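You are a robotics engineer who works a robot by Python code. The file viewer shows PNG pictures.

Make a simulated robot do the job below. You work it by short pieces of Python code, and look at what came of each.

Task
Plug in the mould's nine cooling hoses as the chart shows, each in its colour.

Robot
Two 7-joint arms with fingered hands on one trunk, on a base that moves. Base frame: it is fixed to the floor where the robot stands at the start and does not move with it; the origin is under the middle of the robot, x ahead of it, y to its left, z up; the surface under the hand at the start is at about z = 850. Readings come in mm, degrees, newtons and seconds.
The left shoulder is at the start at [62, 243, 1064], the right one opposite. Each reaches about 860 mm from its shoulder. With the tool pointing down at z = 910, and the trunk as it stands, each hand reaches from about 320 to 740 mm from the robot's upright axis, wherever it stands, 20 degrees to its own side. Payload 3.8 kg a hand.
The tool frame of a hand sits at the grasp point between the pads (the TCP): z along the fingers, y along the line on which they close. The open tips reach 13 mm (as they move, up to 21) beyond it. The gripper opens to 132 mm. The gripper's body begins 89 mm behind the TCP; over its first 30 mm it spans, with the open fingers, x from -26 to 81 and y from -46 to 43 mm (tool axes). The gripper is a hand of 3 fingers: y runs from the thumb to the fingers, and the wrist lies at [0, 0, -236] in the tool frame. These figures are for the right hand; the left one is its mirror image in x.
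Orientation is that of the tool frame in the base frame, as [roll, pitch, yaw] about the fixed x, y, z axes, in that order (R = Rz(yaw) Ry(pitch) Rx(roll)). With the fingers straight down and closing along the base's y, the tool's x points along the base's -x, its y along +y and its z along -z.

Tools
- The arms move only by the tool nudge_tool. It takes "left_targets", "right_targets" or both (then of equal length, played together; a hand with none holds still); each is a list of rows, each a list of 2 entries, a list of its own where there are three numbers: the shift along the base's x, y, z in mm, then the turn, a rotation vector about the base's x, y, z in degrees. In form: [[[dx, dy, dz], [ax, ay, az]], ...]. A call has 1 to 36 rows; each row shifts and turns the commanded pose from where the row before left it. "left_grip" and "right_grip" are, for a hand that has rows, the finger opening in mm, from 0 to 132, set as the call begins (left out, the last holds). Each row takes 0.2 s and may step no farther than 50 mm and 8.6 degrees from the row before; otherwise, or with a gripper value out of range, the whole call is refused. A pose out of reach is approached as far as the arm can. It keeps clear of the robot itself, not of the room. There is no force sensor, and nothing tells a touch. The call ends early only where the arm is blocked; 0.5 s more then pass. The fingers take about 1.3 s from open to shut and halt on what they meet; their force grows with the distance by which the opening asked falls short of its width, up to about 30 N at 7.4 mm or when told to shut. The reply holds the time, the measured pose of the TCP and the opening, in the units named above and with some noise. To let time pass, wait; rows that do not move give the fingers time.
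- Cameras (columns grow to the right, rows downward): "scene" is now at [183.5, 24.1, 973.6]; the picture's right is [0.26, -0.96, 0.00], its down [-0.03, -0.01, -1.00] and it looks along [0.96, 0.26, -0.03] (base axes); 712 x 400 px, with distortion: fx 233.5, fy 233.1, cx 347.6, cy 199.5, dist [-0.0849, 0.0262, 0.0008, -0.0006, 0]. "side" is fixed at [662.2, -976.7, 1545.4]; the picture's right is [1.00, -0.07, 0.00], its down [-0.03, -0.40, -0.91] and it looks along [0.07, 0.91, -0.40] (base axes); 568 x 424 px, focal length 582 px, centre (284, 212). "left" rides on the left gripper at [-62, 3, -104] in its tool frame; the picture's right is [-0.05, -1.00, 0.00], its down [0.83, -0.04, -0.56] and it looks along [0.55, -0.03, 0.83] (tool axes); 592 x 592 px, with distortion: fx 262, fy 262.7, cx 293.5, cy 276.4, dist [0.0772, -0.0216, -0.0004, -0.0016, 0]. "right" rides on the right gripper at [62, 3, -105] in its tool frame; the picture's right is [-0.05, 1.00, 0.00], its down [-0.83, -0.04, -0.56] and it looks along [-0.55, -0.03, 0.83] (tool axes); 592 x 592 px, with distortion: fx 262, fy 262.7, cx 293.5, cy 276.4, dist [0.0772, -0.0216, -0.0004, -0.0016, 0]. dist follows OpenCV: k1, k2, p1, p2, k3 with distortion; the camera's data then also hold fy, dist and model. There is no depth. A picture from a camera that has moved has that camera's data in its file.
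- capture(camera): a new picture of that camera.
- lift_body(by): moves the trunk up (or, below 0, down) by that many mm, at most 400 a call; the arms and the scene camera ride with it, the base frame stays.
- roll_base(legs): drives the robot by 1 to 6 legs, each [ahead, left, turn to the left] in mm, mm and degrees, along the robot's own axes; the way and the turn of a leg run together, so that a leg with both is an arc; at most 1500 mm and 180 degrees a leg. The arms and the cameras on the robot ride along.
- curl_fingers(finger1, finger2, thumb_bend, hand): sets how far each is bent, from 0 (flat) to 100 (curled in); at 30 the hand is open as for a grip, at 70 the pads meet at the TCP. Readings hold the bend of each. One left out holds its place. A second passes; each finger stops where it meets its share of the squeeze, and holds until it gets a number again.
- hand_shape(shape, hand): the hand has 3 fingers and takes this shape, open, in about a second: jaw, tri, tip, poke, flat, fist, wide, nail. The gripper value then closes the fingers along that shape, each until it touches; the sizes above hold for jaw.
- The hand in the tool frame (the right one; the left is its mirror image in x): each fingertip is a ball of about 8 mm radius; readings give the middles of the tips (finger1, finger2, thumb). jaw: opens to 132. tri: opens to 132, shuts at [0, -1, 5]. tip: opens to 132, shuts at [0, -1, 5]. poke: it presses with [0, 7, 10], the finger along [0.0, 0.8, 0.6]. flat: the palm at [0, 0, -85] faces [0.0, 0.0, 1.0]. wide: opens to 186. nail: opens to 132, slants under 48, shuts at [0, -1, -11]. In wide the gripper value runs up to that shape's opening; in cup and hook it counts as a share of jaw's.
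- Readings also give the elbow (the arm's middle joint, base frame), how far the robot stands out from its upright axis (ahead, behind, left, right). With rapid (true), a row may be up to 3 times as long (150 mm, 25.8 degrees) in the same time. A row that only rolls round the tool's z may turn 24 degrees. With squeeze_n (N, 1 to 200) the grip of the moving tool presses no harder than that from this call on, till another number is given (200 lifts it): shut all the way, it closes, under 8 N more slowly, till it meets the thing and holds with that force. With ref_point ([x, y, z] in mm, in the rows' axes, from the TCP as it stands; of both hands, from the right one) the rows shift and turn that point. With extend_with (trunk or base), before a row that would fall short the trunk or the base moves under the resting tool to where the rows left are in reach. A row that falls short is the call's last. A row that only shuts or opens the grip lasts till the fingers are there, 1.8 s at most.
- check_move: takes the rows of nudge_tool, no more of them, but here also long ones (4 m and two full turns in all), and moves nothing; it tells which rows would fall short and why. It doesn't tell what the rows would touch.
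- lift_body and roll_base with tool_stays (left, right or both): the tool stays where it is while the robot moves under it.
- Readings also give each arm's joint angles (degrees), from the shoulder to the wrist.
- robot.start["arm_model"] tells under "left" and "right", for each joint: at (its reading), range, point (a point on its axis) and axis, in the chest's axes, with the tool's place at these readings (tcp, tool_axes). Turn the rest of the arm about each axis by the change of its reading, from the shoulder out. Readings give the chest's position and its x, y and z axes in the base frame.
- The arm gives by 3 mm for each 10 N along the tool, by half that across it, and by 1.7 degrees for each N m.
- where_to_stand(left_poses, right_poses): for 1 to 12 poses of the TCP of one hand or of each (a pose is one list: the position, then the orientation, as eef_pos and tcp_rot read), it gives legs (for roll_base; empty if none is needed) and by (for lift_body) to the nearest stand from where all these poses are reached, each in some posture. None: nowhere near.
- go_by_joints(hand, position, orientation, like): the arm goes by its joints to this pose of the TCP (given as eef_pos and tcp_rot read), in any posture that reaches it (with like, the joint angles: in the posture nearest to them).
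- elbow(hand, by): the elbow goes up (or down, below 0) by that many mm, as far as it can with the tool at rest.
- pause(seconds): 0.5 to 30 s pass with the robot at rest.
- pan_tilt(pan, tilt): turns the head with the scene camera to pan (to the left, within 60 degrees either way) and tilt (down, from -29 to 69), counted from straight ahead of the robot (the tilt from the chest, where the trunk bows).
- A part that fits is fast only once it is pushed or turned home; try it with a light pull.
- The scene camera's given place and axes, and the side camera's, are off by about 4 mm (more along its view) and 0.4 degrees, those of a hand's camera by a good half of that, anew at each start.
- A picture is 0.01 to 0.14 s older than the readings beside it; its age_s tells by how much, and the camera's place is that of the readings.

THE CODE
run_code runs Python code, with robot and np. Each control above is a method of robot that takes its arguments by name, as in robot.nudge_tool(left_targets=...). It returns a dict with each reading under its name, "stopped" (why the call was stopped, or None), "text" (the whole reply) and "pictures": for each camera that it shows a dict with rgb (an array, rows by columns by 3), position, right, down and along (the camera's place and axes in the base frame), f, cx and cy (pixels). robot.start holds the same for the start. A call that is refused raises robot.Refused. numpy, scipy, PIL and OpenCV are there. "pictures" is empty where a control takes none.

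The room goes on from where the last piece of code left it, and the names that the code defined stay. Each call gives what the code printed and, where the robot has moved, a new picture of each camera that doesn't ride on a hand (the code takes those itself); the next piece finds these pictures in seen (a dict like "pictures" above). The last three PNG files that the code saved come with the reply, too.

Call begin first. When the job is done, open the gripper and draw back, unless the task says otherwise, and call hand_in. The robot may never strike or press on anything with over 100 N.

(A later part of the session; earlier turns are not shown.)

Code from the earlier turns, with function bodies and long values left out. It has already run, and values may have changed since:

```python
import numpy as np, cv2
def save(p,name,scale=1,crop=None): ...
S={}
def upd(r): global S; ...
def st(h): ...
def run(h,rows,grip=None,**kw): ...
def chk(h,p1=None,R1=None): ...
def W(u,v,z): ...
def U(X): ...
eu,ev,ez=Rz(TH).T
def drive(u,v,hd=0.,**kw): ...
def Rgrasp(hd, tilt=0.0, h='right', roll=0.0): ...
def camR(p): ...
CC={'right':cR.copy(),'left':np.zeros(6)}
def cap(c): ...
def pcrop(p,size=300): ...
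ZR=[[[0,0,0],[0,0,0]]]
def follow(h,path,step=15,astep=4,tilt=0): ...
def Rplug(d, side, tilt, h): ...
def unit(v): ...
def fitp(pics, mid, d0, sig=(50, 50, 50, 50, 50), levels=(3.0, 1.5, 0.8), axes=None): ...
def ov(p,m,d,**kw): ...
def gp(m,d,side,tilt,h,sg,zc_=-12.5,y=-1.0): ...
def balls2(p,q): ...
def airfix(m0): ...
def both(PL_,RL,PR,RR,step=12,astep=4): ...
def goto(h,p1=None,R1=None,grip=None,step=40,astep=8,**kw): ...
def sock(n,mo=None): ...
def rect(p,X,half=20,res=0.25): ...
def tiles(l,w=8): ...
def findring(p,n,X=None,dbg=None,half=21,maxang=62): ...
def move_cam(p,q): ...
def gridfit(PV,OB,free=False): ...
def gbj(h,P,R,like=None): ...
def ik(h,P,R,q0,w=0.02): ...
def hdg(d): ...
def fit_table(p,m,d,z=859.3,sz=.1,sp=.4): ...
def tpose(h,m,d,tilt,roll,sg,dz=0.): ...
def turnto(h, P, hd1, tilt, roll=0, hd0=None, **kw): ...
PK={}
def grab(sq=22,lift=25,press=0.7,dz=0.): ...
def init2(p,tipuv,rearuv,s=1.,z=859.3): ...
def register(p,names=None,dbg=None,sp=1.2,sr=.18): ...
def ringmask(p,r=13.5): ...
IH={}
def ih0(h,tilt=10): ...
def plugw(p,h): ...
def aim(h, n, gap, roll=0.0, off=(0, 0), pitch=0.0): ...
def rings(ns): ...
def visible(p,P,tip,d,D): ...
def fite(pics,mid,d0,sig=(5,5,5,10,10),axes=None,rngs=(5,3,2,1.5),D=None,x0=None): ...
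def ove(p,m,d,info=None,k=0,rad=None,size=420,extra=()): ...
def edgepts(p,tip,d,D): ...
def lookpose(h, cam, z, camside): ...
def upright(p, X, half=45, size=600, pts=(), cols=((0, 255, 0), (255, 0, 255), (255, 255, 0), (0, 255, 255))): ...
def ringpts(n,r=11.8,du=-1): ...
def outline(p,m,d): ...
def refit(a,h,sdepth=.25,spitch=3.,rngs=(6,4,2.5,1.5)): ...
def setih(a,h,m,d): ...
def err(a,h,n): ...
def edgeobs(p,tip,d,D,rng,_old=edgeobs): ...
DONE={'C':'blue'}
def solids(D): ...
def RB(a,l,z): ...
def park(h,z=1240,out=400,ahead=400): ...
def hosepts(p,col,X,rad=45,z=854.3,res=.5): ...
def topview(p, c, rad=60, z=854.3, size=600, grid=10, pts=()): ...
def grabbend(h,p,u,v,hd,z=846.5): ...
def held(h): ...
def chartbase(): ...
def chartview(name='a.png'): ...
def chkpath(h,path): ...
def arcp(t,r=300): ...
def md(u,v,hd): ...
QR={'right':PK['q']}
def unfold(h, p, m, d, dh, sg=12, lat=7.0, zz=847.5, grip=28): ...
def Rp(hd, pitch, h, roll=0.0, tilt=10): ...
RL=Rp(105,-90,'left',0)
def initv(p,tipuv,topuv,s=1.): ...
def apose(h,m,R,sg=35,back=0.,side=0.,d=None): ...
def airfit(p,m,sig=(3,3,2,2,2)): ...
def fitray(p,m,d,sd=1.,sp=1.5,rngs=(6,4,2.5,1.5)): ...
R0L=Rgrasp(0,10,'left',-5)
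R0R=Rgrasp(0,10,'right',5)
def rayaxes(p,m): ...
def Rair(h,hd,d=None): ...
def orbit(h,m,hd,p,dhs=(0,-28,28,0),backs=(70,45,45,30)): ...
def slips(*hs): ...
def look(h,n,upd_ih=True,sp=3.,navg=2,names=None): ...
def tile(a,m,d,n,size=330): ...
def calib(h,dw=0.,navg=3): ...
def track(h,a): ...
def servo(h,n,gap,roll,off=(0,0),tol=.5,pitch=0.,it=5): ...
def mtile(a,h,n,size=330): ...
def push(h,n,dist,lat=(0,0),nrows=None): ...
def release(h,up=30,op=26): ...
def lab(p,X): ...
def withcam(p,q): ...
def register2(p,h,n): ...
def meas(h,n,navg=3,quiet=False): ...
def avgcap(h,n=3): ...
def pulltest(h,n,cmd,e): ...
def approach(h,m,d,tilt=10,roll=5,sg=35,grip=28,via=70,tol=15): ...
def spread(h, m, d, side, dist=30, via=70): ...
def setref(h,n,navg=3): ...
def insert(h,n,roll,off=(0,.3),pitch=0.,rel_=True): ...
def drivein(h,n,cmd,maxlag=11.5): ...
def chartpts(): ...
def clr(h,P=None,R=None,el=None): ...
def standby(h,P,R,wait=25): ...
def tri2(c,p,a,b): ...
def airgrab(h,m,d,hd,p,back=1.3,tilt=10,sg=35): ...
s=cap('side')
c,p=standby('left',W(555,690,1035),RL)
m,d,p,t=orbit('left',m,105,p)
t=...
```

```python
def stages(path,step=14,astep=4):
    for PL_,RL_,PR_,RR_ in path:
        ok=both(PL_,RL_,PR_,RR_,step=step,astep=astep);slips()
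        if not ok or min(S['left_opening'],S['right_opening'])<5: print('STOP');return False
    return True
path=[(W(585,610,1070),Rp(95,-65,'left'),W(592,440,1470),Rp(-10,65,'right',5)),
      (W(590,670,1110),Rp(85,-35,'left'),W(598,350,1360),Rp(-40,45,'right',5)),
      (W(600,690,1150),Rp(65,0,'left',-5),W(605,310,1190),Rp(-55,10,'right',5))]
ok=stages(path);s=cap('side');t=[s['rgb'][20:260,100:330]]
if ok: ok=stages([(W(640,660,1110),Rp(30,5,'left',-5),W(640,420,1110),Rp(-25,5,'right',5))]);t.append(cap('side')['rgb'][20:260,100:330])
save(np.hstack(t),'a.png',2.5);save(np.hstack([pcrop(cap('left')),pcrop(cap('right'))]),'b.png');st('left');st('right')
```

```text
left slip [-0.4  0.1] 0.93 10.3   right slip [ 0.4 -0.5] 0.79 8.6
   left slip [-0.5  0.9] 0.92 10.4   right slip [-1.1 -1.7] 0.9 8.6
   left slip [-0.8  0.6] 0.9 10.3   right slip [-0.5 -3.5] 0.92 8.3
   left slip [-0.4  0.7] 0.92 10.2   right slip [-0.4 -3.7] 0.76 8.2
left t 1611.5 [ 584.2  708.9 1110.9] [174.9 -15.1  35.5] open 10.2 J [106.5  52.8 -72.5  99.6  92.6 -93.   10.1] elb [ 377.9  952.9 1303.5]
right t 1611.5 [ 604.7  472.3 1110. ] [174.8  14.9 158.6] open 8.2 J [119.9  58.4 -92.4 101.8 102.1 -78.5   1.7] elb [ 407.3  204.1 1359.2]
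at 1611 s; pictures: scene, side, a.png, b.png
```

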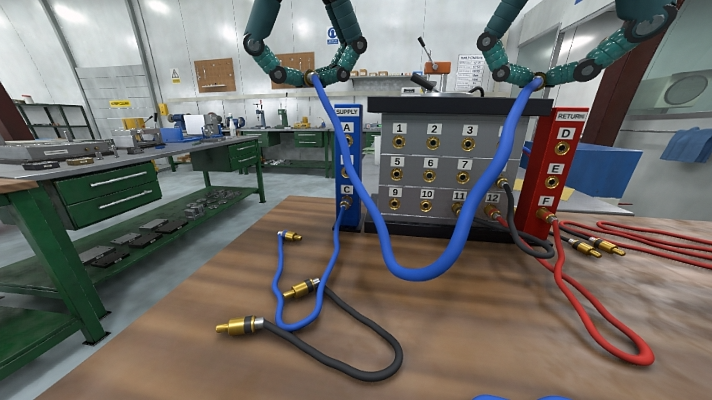

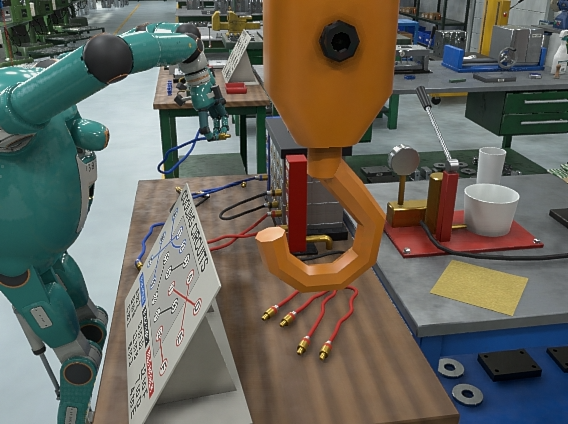

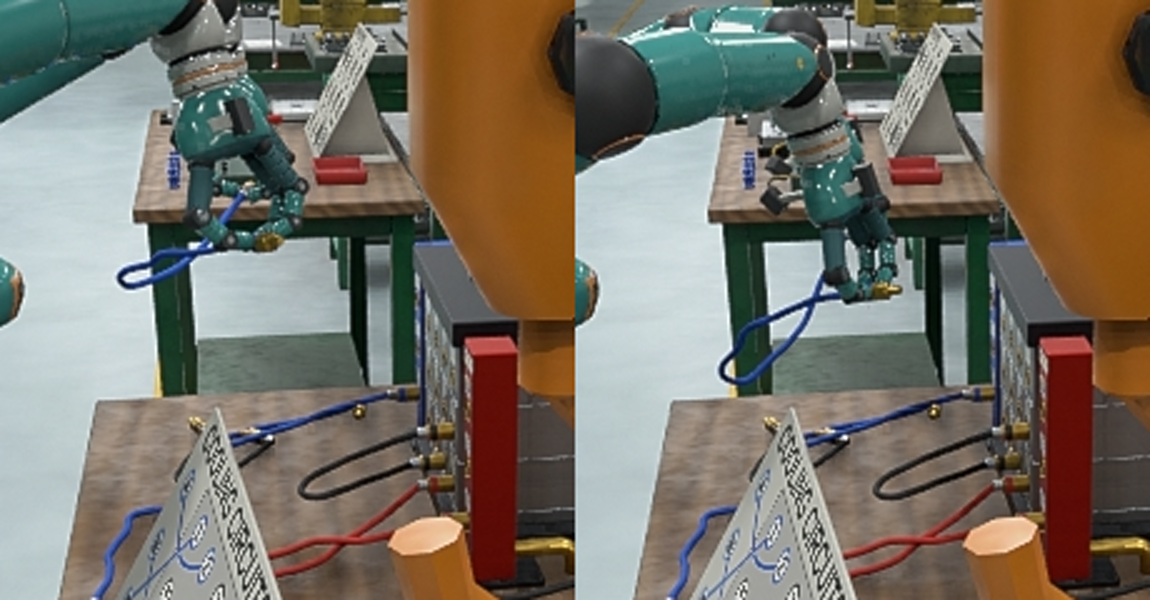

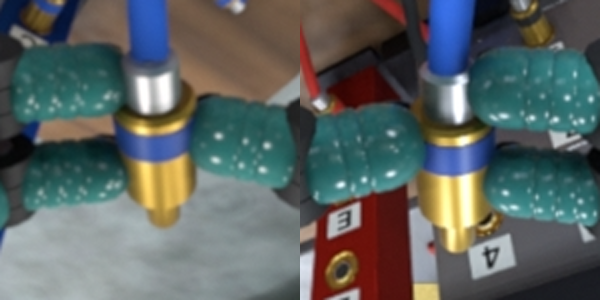

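```python
ih0('left');IH['left']=(IH['left'][0]-1.5*IH['left'][1],IH['left'][1]);P,R=aim('left','B',30,roll=-5)
drive(150,570,0,tool_stays='both')
print(both(P+[0,0,30]-20*eu,R,W(690,490,985),Rp(-20,10,'right',5),step=15));slips()
goto('left',P,R,step=12);t=[calib('left',1.0,navg=2)];st('left');save(t[0],'a.png',1.3)
```

```text
base (array([148.18, 569.67]), 0.09999999999999964) [529.0, 280.0, 409.0, 467.0]
True
   left slip [-0.3  0.7] 0.84 10.2   right slip [-0.4 -3.7] 0.73 8.2
calib left mid [ 3.4 -2.1 -8.7] pitch 11.1 yaw -6.9 0.29 0.43 {'t': 9, 'n': 4, 'sh': 11, 'b': 2, 'r0': 7, 'r1': 8}
left t 1617.2 [675.7 700.  966. ] [174.7  -9.7   5.6] open 10.4 J [ 93.1  38.1 -75.7  72.5  88.2 -77.7 -35.6] elb [ 413.7  920.4 1206.1]
at 1617 s; pictures: scene, side, a.png
```

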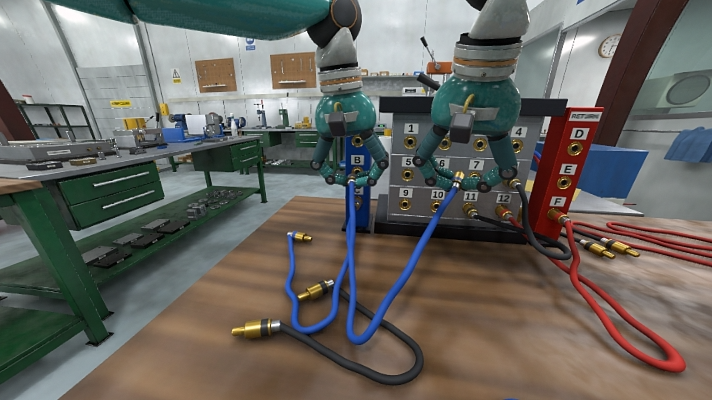

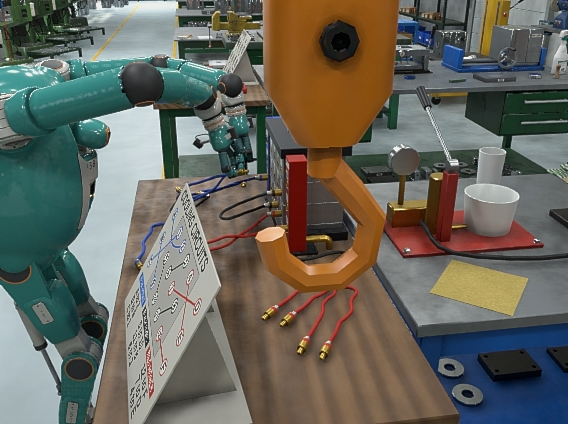

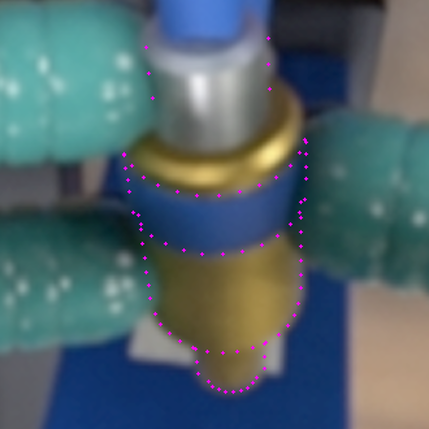

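```python
res,cmd,e,t=insert('left','B',-5,off=(0,.5));slips('right');save(tiles(t,8),'a.png')
```

```text
B: e=[-31.1   4.    0. ] ang=[ 6.6 -2.1] obs=B,6 sh=[-0.4 -0.3  1.7] slip=0.0 cc=1.00 op=10.4
  B: e=[-12.    0.7   0.6] ang=[0.1 0.1] obs=B,6 sh=[-0.2  0.1  2.7] slip=-0.0 cc=0.96 op=10.4
ref ['B', '6'] [ 0.86 -0.7   2.01 -0.07 -0.03  0.03] 0.02
  B: e=[-11.8   0.4   0.2] ang=[-0.3  0. ] obs=B,6,L sh=[-0.  0. -0.] slip=-0.0 cc=0.96 op=10.4
  B: e=[-3.   0.7  0.5] ang=[0.2 0.1] obs=6,10,L sh=[-0.4  0.8  0.5] slip=-0.3 cc=0.90 op=10.0
  B: e=[ 3.9 -0.3  1. ] ang=[0.3 0.1] obs=6,L sh=[-0.   2.2 -0. ] slip=-0.8 cc=0.90 op=10.0
  B: e=[ 6.7 -0.8  0.6] ang=[0.2 0.1] obs=1,6,L sh=[-0.3  1.4  0.9] slip=-1.1 cc=0.96 op=10.0
     cmd 8.0 lag 1.3
  B: e=[ 9.3 -0.6  0.5] ang=[0.3 0.1] obs=1,9,L sh=[-0.9  0.1  0.4] slip=-1.2 cc=0.93 op=10.0
     cmd 11.5 lag 2.2
  B: e=[10.4 -0.7  0.4] ang=[ 0.3 -0. ] obs=1,9,L sh=[-0.5  0.8  0.4] slip=-1.7 cc=0.94 op=10.0
     cmd 15.0 lag 4.6
  B: e=[12.1 -0.7  0.5] ang=[0.2 0.1] obs=1,9,L sh=[-0.4  1.3  0.7] slip=-2.0 cc=0.94 op=10.1
     cmd 18.5 lag 6.4
  B: e=[15.7 -0.6  0.7] ang=[ 0.2 -0.1] obs=A,1,9,L sh=[-0.6  0.   0. ] slip=-1.9 cc=0.91 op=10.1
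     cmd 21.0 lag 5.4
  B: e=[16.3 -0.5  0.5] ang=[ 0.2 -0.1] obs=A,1,9,L sh=[-1.   0.9 -0.8] slip=-2.4 cc=0.88 op=10.3
     cmd 23.5 lag 7.2
seat
  B: e=[15.1 -0.   0.9] ang=[0.3 0.2] obs=A,1,9,L sh=[-1.5  0.4  0.4] slip=-0.3 cc=0.89 op=9.9
pull test 16.3 -> 15.1 HOLDS
   right slip [-0.4 -3.8] 0.72 8.2
at 1639 s; pictures: scene, side, a.png
```

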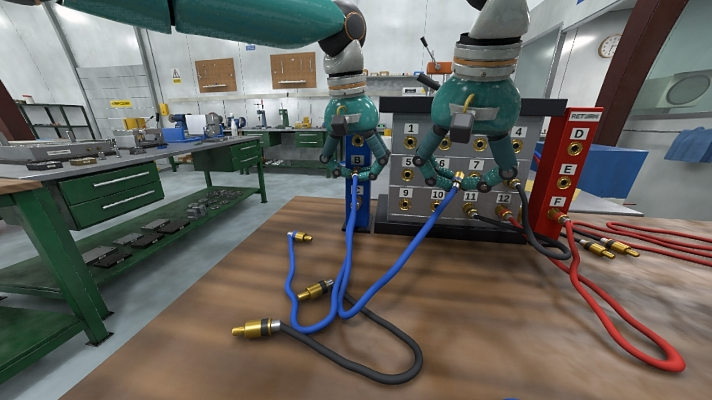

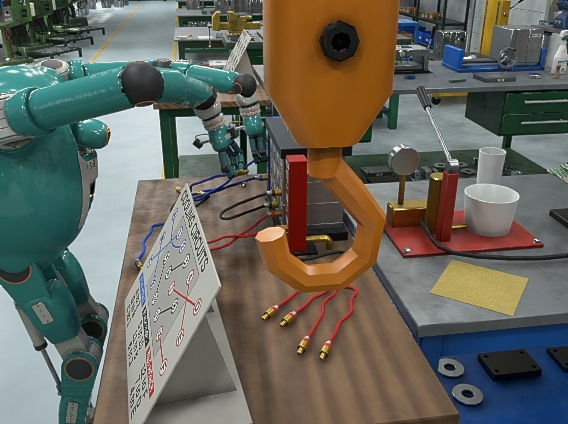

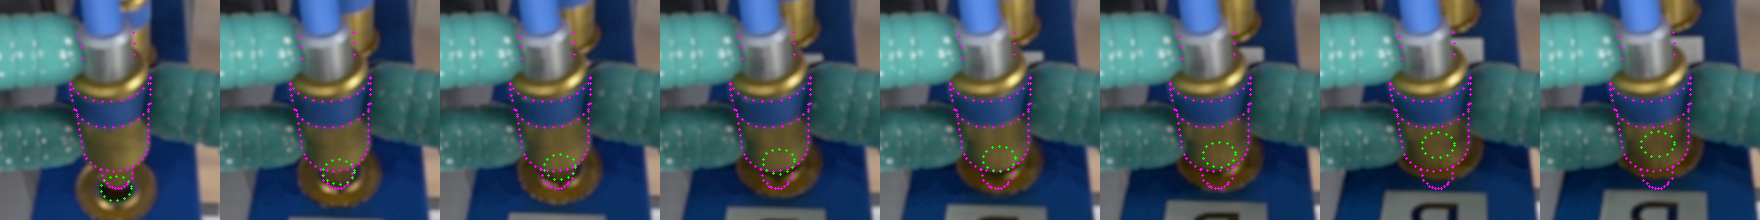

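```python
release('left');DONE['B']='blue';goto('left',W(640,740,1100),R0L,step=25);goto('left',W(540,790,1150),R0L,step=35)
IH['right']=(np.array([-5.,-1.3,-9.6]),unit(np.array([-1,0,0.06])));P,R=aim('right','9',40,roll=5,pitch=4)
goto('right',P+[0,0,30],R,step=12);goto('right',P,R,step=12);t=[calib('right',2.5,navg=2)];save(t[0],'a.png',1.3);print(S['right_opening'])
```

```text
calib right mid [-7.  -1.1 -7.9] pitch 5.5 yaw -0.8 0.32 0.38 {'t': 9, 'n': 6, 'sh': 11, 'b': 4, 'r0': 8, 'r1': 7}
8.3
at 1649 s; pictures: scene, side, a.png
```

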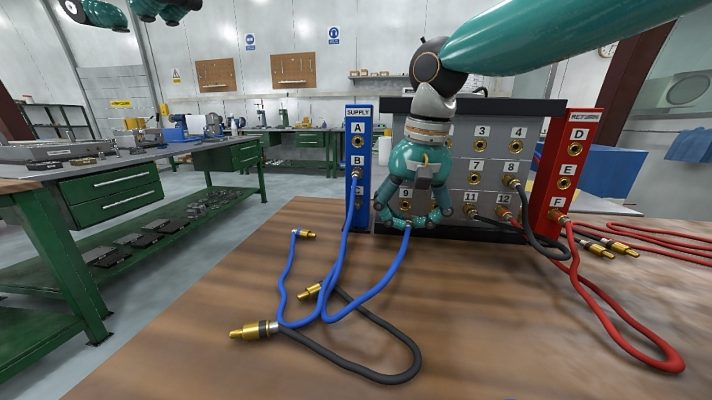

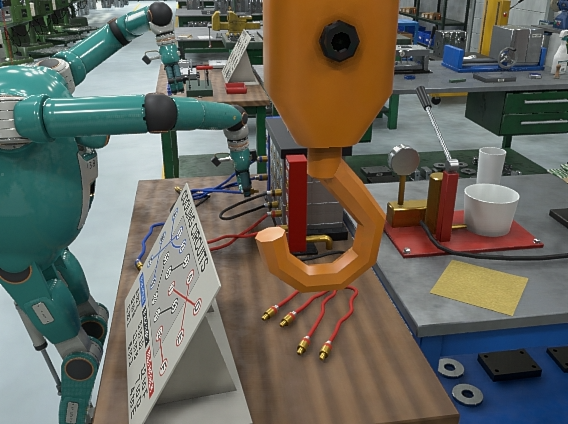

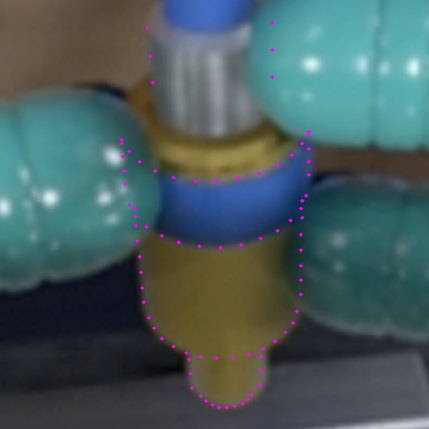

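```python
res,cmd,e,t=insert('right','9',5,off=(0,.3),pitch=3.5);save(tiles(t,8),'a.png')
```

```text
9: e=[-37.7  -1.5  -3.3] ang=[-0.7  1.9] obs=9,10 sh=[ 1.1 -0.9 -0. ] slip=-0.1 cc=0.99 op=8.3
  9: e=[-13.    1.4  -0.7] ang=[0.3 3.5] obs=5,9,10 sh=[0.5 0.1 0.4] slip=-0.3 cc=0.94 op=8.3
  9: e=[-12.6  -0.5   0.7] ang=[-0.3  3.4] obs=5,9,10 sh=[ 1.1 -0.2  0.4] slip=-0.3 cc=0.86 op=8.3
ref ['5', '9', '10'] [ 1.12 -0.29  0.4   0.07 -0.   -0.02] 0.02
  9: e=[-12.6  -0.6   0.7] ang=[-0.2  3.4] obs=5,9,10,L sh=[-0.  0. -0.] slip=-0.3 cc=0.85 op=8.3
  9: e=[-2.9 -0.1 -0.6] ang=[-0.2  3.4] obs=5,9,L sh=[-0.6  0.4 -0.5] slip=-0.3 cc=0.92 op=8.3
  9: e=[-2.3  0.5  1.2] ang=[0.3 3.6] obs=5 sh=[ 0.1 -1.1  0.2] slip=-0.3 cc=0.90 op=8.3
  9: e=[-1.4  0.4 -0.2] ang=[-0.2  3.4] obs=5 sh=[-0.1  0.  -0.8] slip=-0.3 cc=0.92 op=8.3
  9: e=[ 5.1 -0.1  0.6] ang=[-0.2  3.4] obs=5,L sh=[-0.8  0.1 -1.2] slip=-0.7 cc=0.98 op=8.3
  9: e=[ 6.8 -0.1  0.6] ang=[-0.2  3.3] obs=5,L sh=[-0.7  0.4 -1. ] slip=-0.7 cc=0.98 op=8.3
     cmd 9.6 lag 2.8
  9: e=[ 9.2 -0.1  0.7] ang=[-0.2  3.4] obs=5,L sh=[0.1 0.2 0.1] slip=-0.9 cc=0.98 op=8.3
     cmd 13.1 lag 4.0
  9: e=[10.5  0.1  0.5] ang=[-0.2  3.2] obs=5,L sh=[-0.5  0.6 -1.2] slip=-1.3 cc=0.98 op=8.4
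     cmd 16.6 lag 6.1
  9: e=[11.8  0.2  0.9] ang=[-0.3  3.3] obs=5 sh=[ 0.  -0.1  0.2] slip=-1.6 cc=0.97 op=8.5
     cmd 20.1 lag 8.3
  9: e=[16.9  0.1  1.2] ang=[-0.1  3.3] obs=5 sh=[-0.1  0.1 -0.4] slip=-2.0 cc=0.85 op=8.5
     cmd 22.6 lag 5.7
  9: e=[17.1  0.3  1.3] ang=[-0.2  3.3] obs=5 sh=[-0.1  0.1 -0.3] slip=-1.9 cc=0.84 op=8.9
     cmd 25.1 lag 8.0
seat
  9: e=[15.8 -0.2  2.2] ang=[-0.1  3.9] obs=5 sh=[-0.1  0.3 -1. ] slip=-0.4 cc=0.88 op=8.0
pull test 17.1 -> 15.8 HOLDS
at 1675 s; pictures: scene, side, a.png
```

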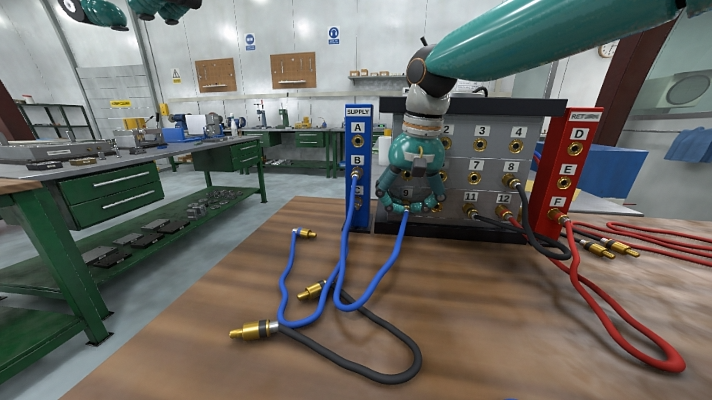

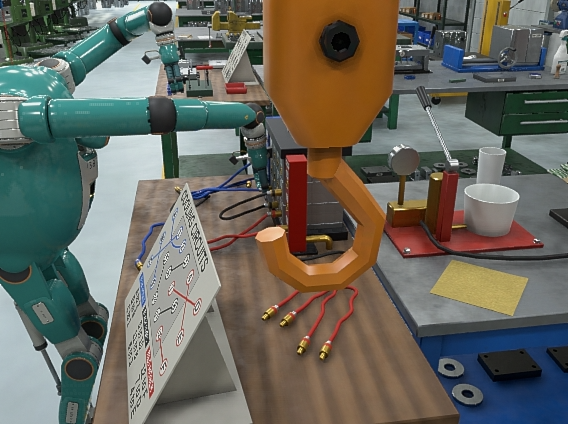

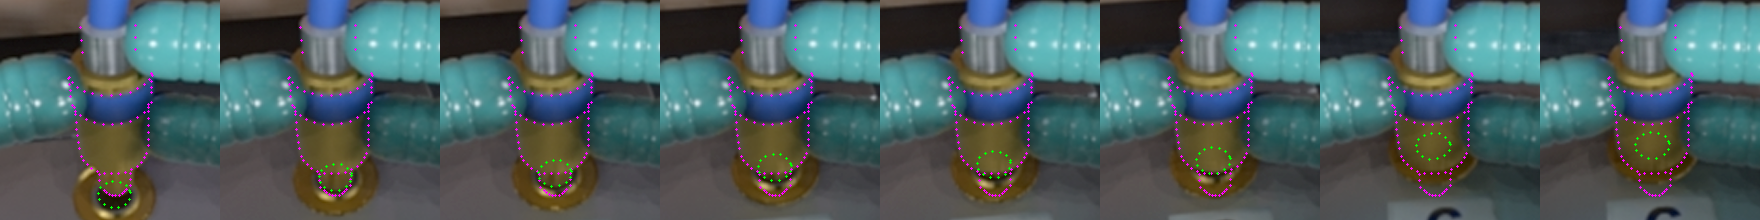

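```python
release('right');DONE['9']='blue';goto('right',W(640,480,1100),R0R,step=25);goto('right',W(540,330,1220),R0R,step=35,grip=40)
drive(140,590,0)
turnto('left',W(522,717,1000),112,15,-5,hd0=0,step=30);st('left')
t=approach('left',*md(522,717,112),tilt=15,sg=34);save(np.hstack(t),'a.png',1.4);st('left')
```

```text
base (array([142.06, 591.75]), -0.20000000000000018) [410.0, 280.0, 551.0, 553.0]
left t 1687.6 [462.2 756.7 998.2] [174.8 -15.1 118.1] open 25.8 J [102.1  48.  -82.8 111.1  99.3 -96.5 105.9] elb [ 385.5  976.3 1271.6]
hi [521.4 715.8 859.2] 113.9 0.3
lo [522.1 713.7 859.1] 114.1 0.54
left t 1689.5 [465.8 755.6 872. ] [174.6 -14.7 120. ] open 27.6 J [ 91.   41.9 -91.  107.4  85.5 -87.1 109.2] elb [ 394.5  968.5 1196.6]
at 1689 s; pictures: scene, side, a.png
```

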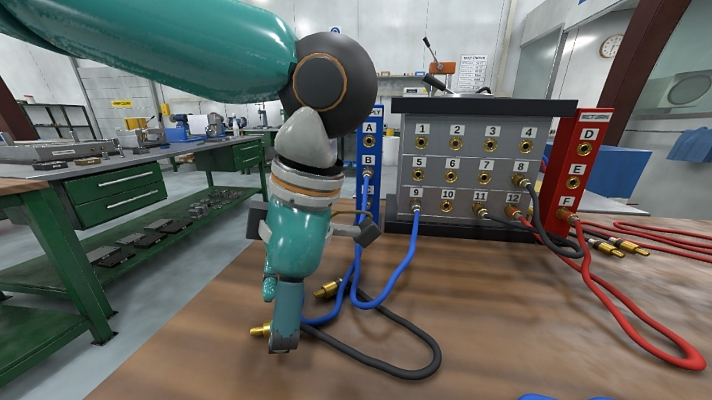

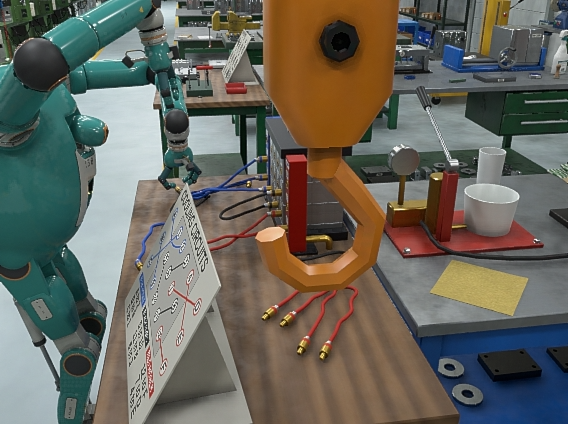

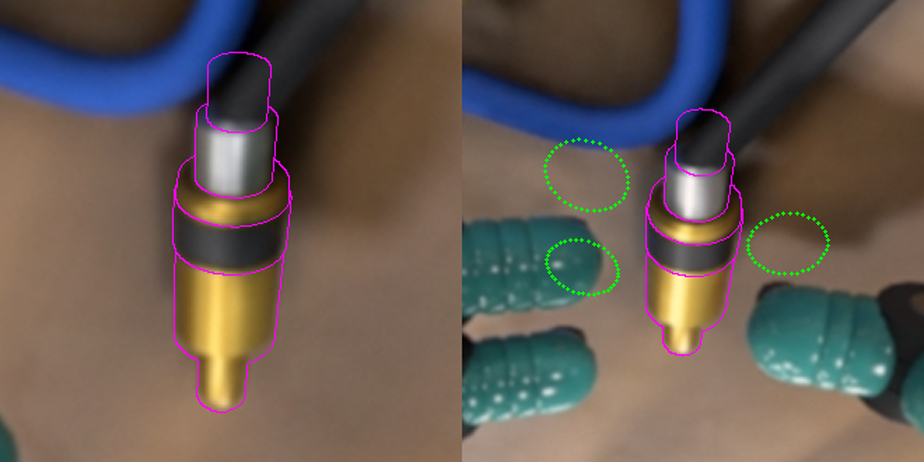

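```python
print(CC); p=cap('left'); print(p['tR'].T@(p['position']-p['tp']),p['tR'].T@(p['raw']['position']-p['tp']),(p['tR'].T@camR(p)).round(2))
```

```text
{'right': array([-1.9 ,  0.  ,  3.  , -0.32, -0.05,  0.09]), 'left': array([-0.9 ,  1.9 , -3.  , -0.28,  0.06, -0.04])}
[ -62.7     4.   -107.64] [ -62.66    3.1  -104.09] [[-0.05  0.83  0.56]
 [-1.   -0.04 -0.03]
 [-0.   -0.56  0.83]]
at 1689 s; pictures: none, as the robot has not moved
```

```python
CC['left']=CC['left']+np.array([0,1.12,-1.66,0,0,0])
p=cap('left');m,d,e=fit_table(p,PK['m'],PK['d']);print(U(m),hdg(d),e);PK.update(p=p,m=m,d=d)
t=grab(sq=23,lift=25);QR['left']=PK['q'];ih0('left',15);save(np.hstack(t),'a.png',1.2)
```

```text
[521.41 714.69 859.15] 114.05960683030203 0.4981179058224353
at [521.14 715.52 859.08] 114.5 0.65 z 853.5 852.9
z 851.7 13.5 [[-11.9, 13.5, -12.5], [11.9, 13.6, -10.2], [-0.3, -14.8, -13.6]]
11.0 [[-11.5, 12.9, -11.9], [11.9, 13.6, -10.2], [-0.1, -15.5, -12.1]]
at 1697 s; pictures: scene, side, a.png
```

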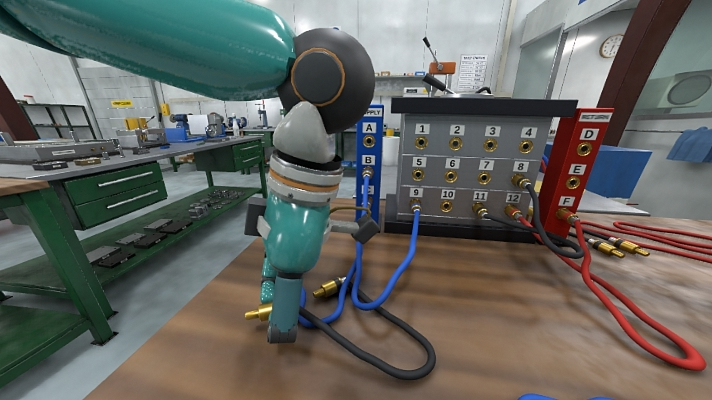

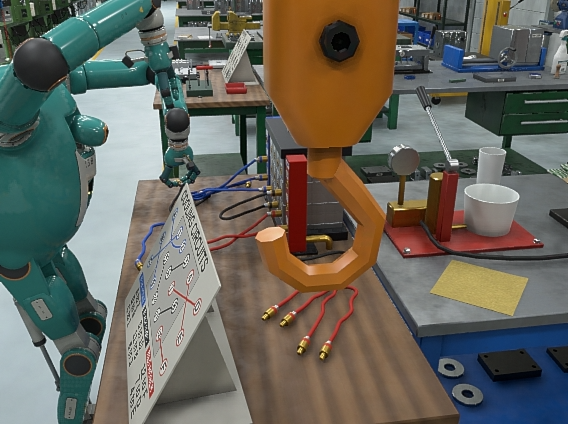

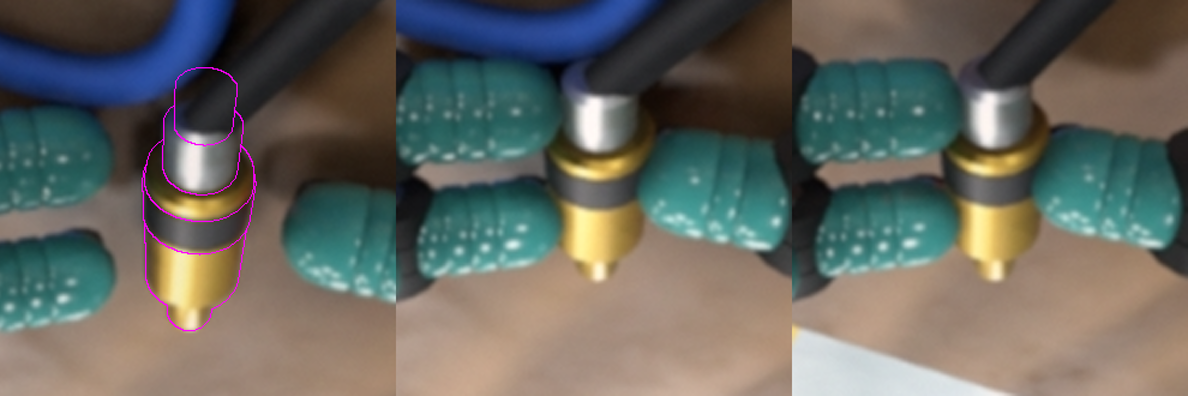

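```python
goto('left',W(470,640,950),Rgrasp(85,15,'left',-5),step=9,astep=3);slips('left');t=[cap('scene')['rgb'][150:,150:600]]
goto('left',W(470,560,1040),Rgrasp(40,25,'left',-5),step=9,astep=3);slips('left');t.append(cap('scene')['rgb'][150:,150:600])
save(np.vstack(t),'a.png',1.8);st('left')
```

```text
left slip [-1.1 -0.8] 0.9 10.6
   left slip [-0.7 -0.3] 0.95 10.1
left t 1704.3 [ 424.1  595.8 1042.1] [174.6 -24.9  46.7] open 10.1 J [114.4  23.5 -78.3 114.7  89.7 -99.3  64.6] elb [ 406.9  828.3 1307.4]
at 1704 s; pictures: scene, side, a.png
```

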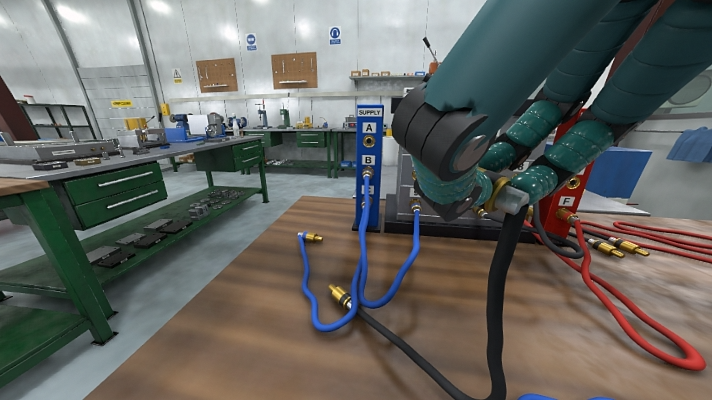

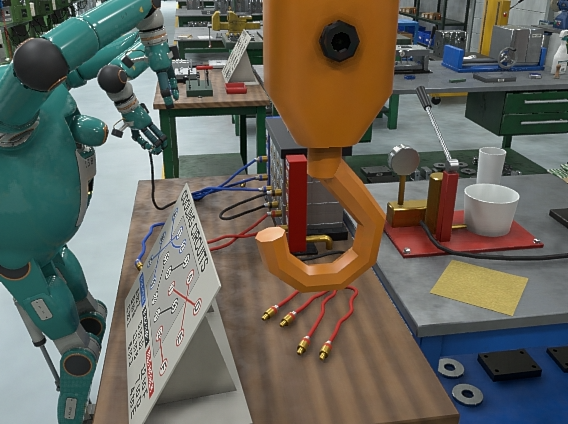

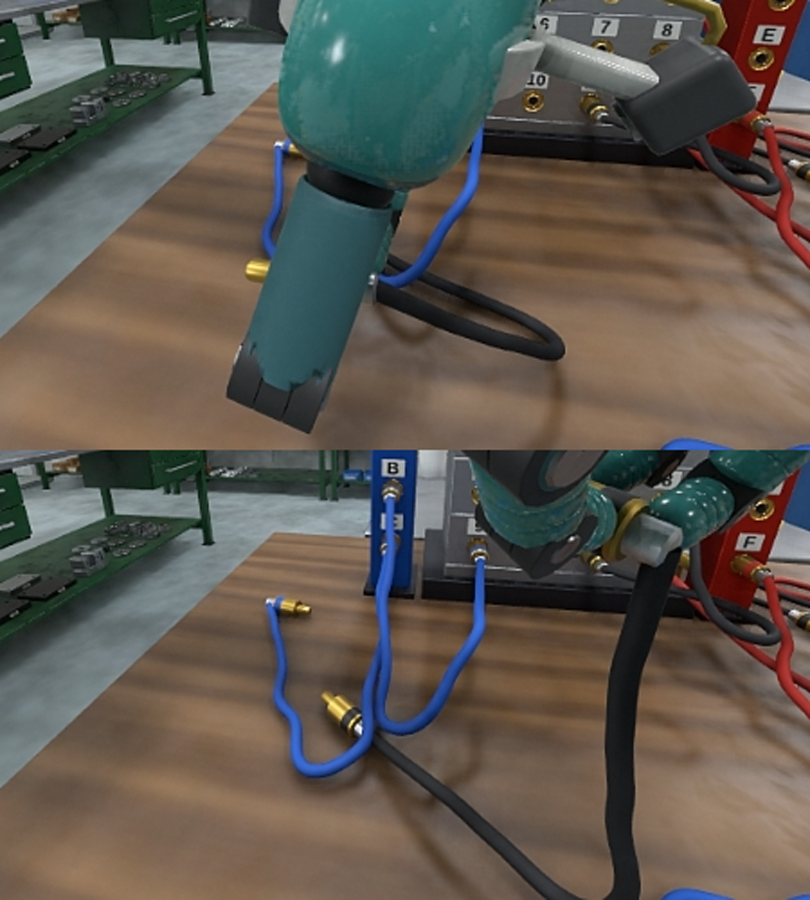

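```python
goto('left',W(500,470,1080),Rgrasp(10,25,'left',-5),step=8,astep=3);slips('left');t=[cap('scene')['rgb'][150:,150:712]]
goto('left',W(520,450,1150),Rgrasp(0,35,'left',-5),step=8,astep=3);slips('left');t.append(cap('scene')['rgb'][150:,150:712])
save(np.vstack(t),'a.png',1.6);st('left')
```

```text
left slip [0.2 0.8] 0.89 9.9
   left slip [0.4 0.9] 0.91 9.3
left t 1711.0 [ 480.9  493.1 1150.8] [174.1 -34.6   8. ] open 9.3 J [123.5  20.5 -71.4 101.   81.4 -92.8  19. ] elb [ 384.3  794.7 1350.3]
at 1711 s; pictures: scene, side, a.png
```

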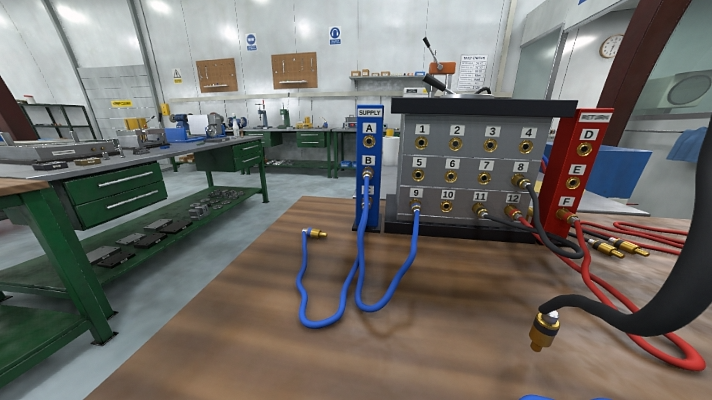

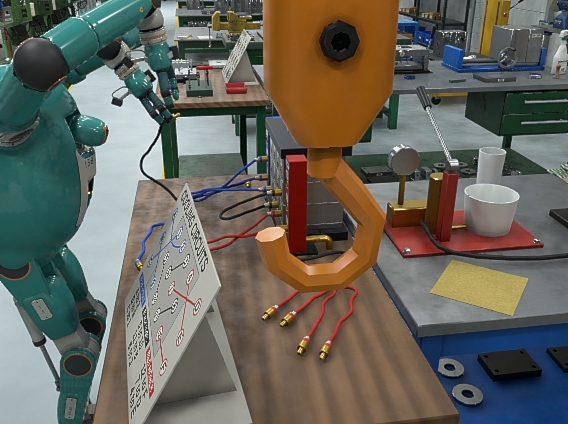

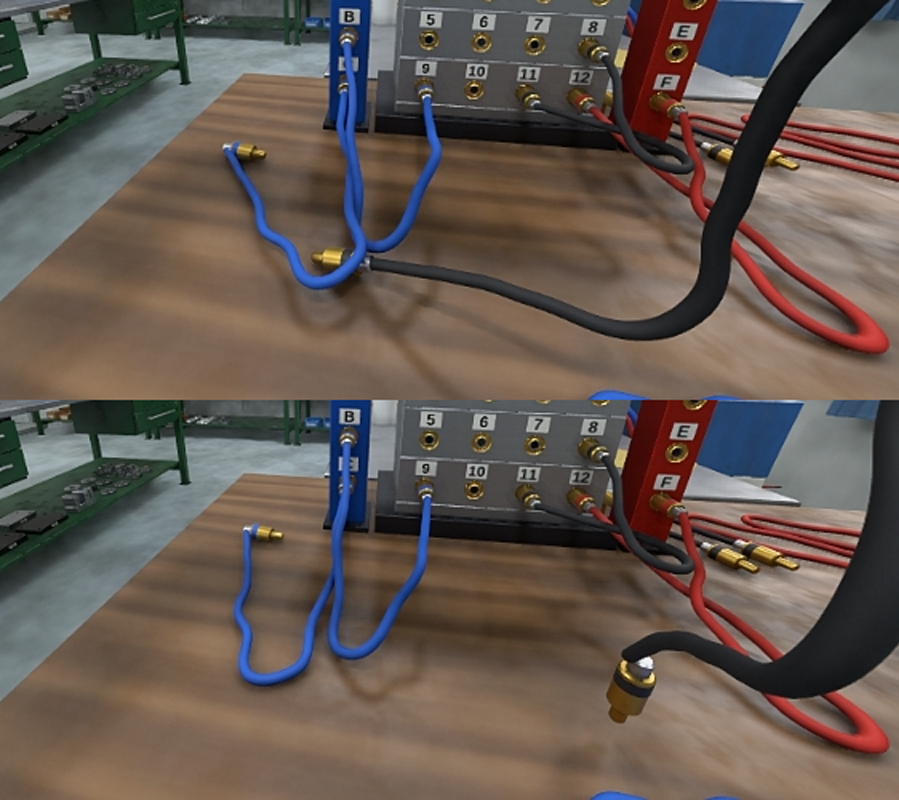

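```python
import inspect,time
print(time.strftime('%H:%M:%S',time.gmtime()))
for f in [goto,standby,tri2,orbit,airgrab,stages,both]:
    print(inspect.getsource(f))
st()
```

```text
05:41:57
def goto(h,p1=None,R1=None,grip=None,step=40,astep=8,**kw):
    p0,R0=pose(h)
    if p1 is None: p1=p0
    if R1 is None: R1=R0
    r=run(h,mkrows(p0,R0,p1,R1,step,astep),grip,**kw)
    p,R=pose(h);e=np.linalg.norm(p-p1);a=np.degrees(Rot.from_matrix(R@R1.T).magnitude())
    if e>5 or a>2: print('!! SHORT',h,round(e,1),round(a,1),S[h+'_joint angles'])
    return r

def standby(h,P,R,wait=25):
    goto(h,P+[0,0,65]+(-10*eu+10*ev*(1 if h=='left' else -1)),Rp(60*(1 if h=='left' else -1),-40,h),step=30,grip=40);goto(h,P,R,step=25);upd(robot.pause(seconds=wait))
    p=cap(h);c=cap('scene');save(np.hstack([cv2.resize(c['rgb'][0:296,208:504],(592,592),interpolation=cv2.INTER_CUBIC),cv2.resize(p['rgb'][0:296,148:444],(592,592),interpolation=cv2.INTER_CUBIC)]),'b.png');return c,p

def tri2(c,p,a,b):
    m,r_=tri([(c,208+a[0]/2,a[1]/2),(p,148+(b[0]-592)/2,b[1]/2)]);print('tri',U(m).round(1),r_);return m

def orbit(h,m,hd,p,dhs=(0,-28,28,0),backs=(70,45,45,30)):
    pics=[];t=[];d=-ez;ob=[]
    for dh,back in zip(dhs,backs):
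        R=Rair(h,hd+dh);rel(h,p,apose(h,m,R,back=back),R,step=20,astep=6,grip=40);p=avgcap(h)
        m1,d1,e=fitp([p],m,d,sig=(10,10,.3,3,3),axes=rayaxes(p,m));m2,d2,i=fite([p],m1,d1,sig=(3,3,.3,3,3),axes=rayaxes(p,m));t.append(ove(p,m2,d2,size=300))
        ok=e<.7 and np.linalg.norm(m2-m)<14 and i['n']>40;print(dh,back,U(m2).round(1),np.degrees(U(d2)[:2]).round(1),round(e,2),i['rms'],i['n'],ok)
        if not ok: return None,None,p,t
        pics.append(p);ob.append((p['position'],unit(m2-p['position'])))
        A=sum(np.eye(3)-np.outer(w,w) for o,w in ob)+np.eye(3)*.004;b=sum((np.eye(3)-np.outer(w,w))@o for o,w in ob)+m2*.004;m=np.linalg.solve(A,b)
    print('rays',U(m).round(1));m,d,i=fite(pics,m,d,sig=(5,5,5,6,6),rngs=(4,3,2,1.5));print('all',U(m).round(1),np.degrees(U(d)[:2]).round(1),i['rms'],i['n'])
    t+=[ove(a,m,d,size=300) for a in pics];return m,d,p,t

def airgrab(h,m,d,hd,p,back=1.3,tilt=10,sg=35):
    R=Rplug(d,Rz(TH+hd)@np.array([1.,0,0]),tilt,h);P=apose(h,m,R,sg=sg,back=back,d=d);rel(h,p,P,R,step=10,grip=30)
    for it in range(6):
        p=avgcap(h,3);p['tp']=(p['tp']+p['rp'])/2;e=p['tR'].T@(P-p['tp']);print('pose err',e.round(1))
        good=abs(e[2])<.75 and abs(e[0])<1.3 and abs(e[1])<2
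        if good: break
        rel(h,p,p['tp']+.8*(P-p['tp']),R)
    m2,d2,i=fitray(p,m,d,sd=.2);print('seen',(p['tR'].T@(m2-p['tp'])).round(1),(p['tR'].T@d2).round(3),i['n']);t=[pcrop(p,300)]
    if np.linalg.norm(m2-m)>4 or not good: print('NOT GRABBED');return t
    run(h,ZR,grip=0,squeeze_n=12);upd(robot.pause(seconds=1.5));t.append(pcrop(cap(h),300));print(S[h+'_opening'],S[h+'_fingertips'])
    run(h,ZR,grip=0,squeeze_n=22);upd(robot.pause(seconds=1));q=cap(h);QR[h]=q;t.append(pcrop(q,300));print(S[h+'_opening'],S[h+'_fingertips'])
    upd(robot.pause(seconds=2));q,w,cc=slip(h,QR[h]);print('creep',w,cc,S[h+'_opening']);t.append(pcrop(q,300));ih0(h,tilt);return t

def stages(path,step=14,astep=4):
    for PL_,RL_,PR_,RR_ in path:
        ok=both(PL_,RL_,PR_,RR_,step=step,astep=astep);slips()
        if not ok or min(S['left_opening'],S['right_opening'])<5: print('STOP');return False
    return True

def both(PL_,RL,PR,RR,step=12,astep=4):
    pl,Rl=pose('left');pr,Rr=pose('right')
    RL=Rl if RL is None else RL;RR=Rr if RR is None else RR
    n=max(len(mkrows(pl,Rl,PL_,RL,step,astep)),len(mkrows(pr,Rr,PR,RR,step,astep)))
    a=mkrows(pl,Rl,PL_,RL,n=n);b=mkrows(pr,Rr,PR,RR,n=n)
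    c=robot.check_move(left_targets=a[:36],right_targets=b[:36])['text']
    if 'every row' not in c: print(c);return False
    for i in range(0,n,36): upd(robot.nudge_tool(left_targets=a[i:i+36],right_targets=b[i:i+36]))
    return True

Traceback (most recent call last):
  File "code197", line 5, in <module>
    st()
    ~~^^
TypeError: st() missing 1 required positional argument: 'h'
at 1711 s; pictures: none, as the robot has not moved
```

```python
for h in ('left','right'): st(h)
c=cap('scene');s=cap('side');l=cap('left')
save(np.hstack([c['rgb'],s['rgb'][:400]]),'a.png');save(l['rgb'],'b.png')
```

```text
left t 1711.0 [ 480.9  493.1 1150.8] [174.1 -34.6   8. ] open 9.3 J [123.5  20.5 -71.4 101.   81.4 -92.8  19. ] elb [ 384.3  794.7 1350.3]
right t 1711.0 [ 501.4  392.1 1219.1] [ 175.2   10.  -176.4] open 37.3 J [122.2  84.1 -78.7 109.5 118.4 -95.1 -34.5] elb [ 297.6  135.5 1360. ]
at 1715 s; pictures: a.png, b.png
```

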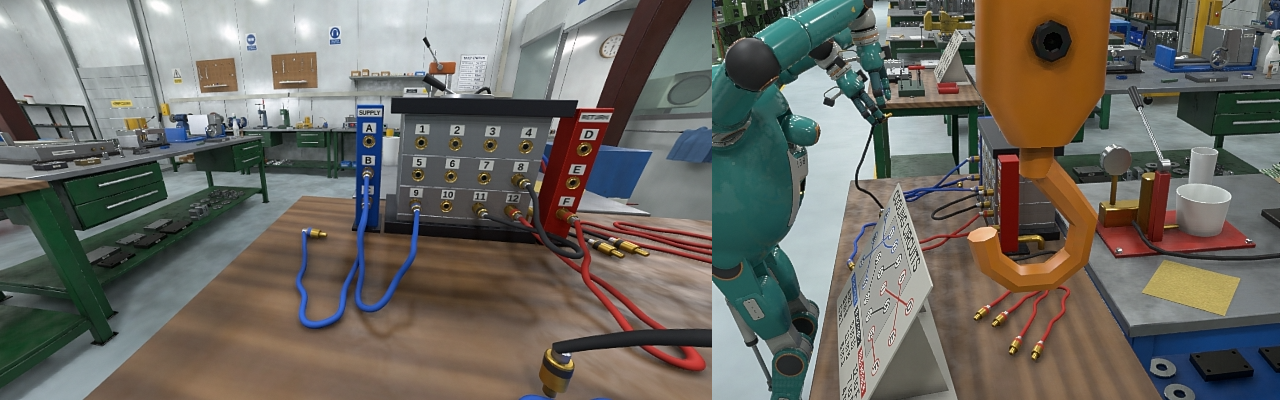

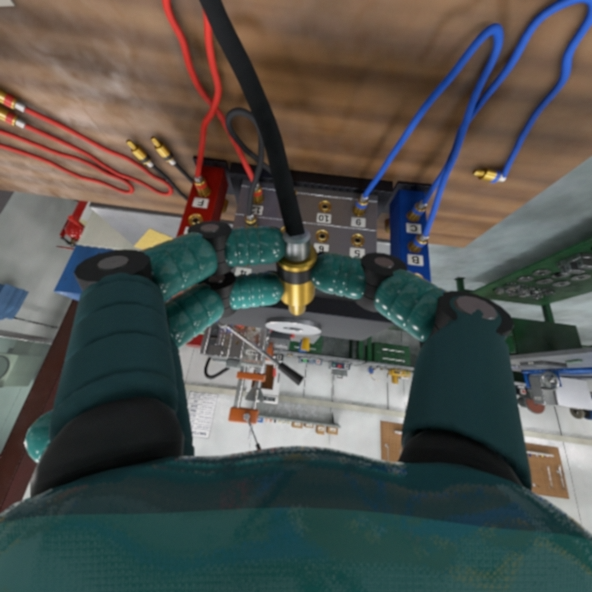

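```python
print(clr('right'))
goto('right',W(540,270,1290),step=25);print(clr('right'))
P=W(540,520,1300);R=Rp(-10,20,'left',-5)
print(chk('left',P,R) if 'chk' in globals() else '')
goto('left',P,R,step=12,astep=3);slips('left')
goto('left',W(590,600,1455),Rp(-30,75,'left',-5),step=12,astep=3);slips('left');st('left')
```

```text
{'fore': 283, 'hand': 210, 'cam': 296}
{'fore': 302, 'hand': 194, 'cam': 298}
{'stopped': None, 'text': 'every row is in reach\nleft fingertips at the last pose, as now bent (base frame): [[479.0, 551.0, 1306.0], [500.0, 549.0, 1317.0], [492.0, 578.0, 1310.0]]', 'every row is in reach': '', 'left fingertips at the last pose, as now bent (base frame)': [[479.0, 551.0, 1306.0], [500.0, 549.0, 1317.0], [492.0, 578.0, 1310.0]], 'pictures': {}}
   left slip [-0.1  0.7] 0.89 9.3
   left slip [-0.   1.5] 0.89 9.3
left t 1727.8 [ 538.6  647.1 1453.7] [167.  -85.2 -16.9] open 9.3 J [112.3  64.6 -46.6 119.4  60.2 -63.5 -24.9] elb [ 309.2 1037.3 1349.7]
at 1728 s; pictures: scene, side
```

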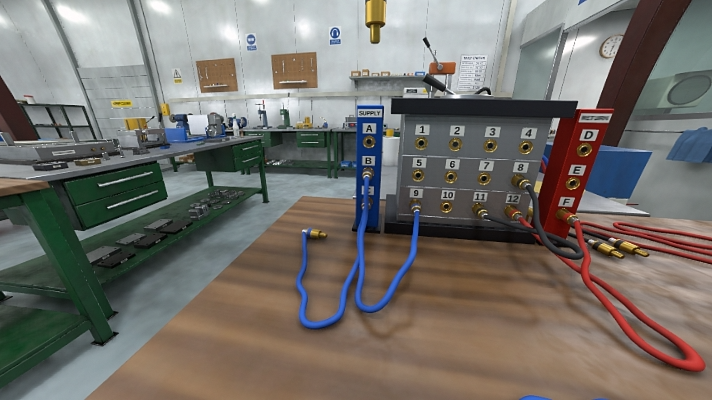

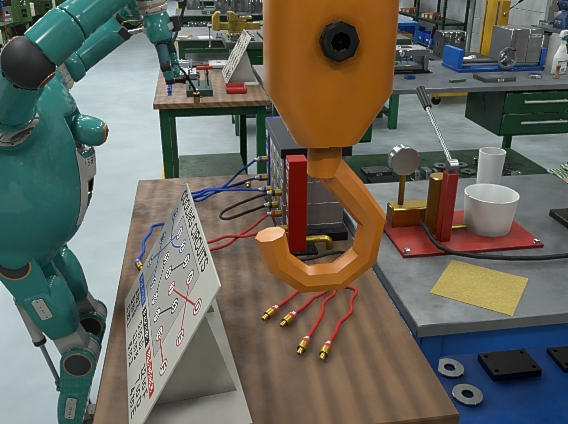

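```python
c=cap('scene');print(U(c['position']),U(c['along']))
RR=Rp(-105,-90,'right');print(np.round(RR,2),np.round(RL,2), np.round(Rp(105,-90,'left'),2))
print(chk('right',W(555,460,1170),RR)['text'])
save(cv2.resize(c['rgb'][0:100,326:426],(600,600),interpolation=cv2.INTER_CUBIC),'a.png')
```

```text
[ 343.58  606.89 1085.2 ] [ 0.93  0.16 -0.34]
[[ 0.03  0.98  0.18]
 [ 0.17 -0.18  0.97]
 [ 0.98 -0.   -0.17]] [[-0.06  0.94  0.33]
 [ 0.16  0.34 -0.93]
 [-0.98 -0.   -0.17]] [[-0.06  0.94  0.33]
 [ 0.16  0.34 -0.93]
 [-0.98 -0.   -0.17]]
every row is in reach
right fingertips at the last pose, as now bent (base frame): [[542.0, 489.0, 1183.0], [541.0, 485.0, 1160.0], [485.0, 496.0, 1172.0]]
at 1729 s; pictures: scene, side, a.png
```

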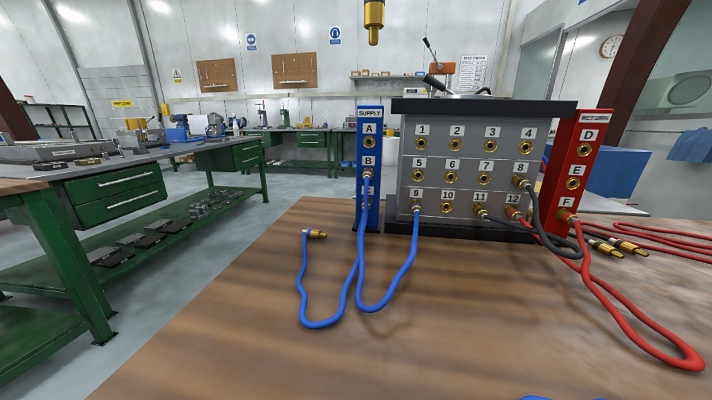

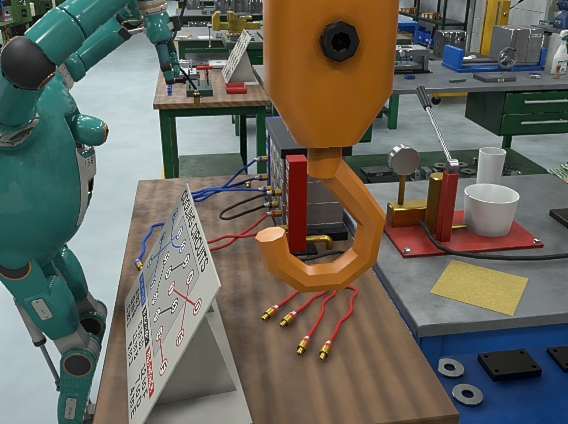

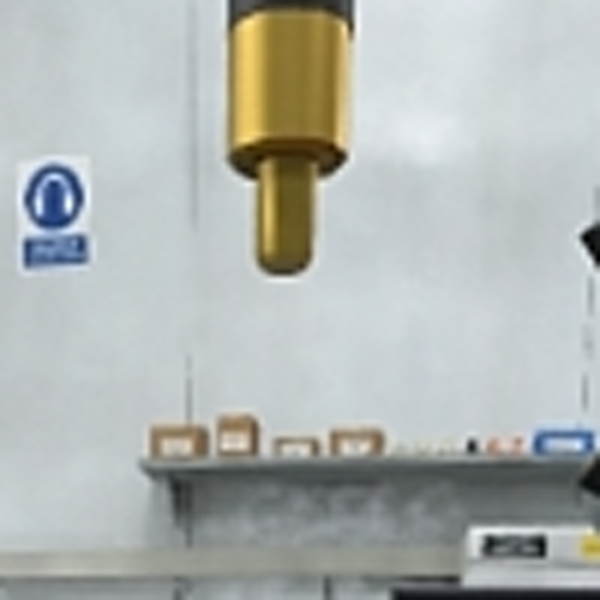

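```python
upd(robot.pan_tilt(pan=10,tilt=2))
P=W(555,480,1170)
print(chkpath('right',[(P+[0,0,65]+(-10*eu-10*ev),Rp(-60,-40,'right')),(P,RR)]))
goto('right',P+[0,0,65]+(-10*eu-30*ev),Rp(-60,-40,'right'),step=30,grip=40);print(clr('right'));st('right')
el=np.array(S['right_elbow']);print(U(el),clr('right',P,RR))
```

```text
every row is in reach
right fingertips at the last pose, as now bent (base frame): [[540.0, 509.0, 1183.0], [539.0, 505.0, 1159.0], [484.0, 516.0, 1172.0]]
{'fore': 251, 'hand': 295, 'cam': 392}
right t 1732.8 [ 507.8  492.8 1233. ] [-179.7  -30.1  124.3] open 37.3 J [120.   68.2 -86.1  84.8 146.5 -94.1  17.7] elb [ 363.1  199.4 1362.9]
[ 378.22  168.98 1362.9 ] {'fore': 125, 'hand': 122, 'cam': 279}
at 1733 s; pictures: scene, side
```

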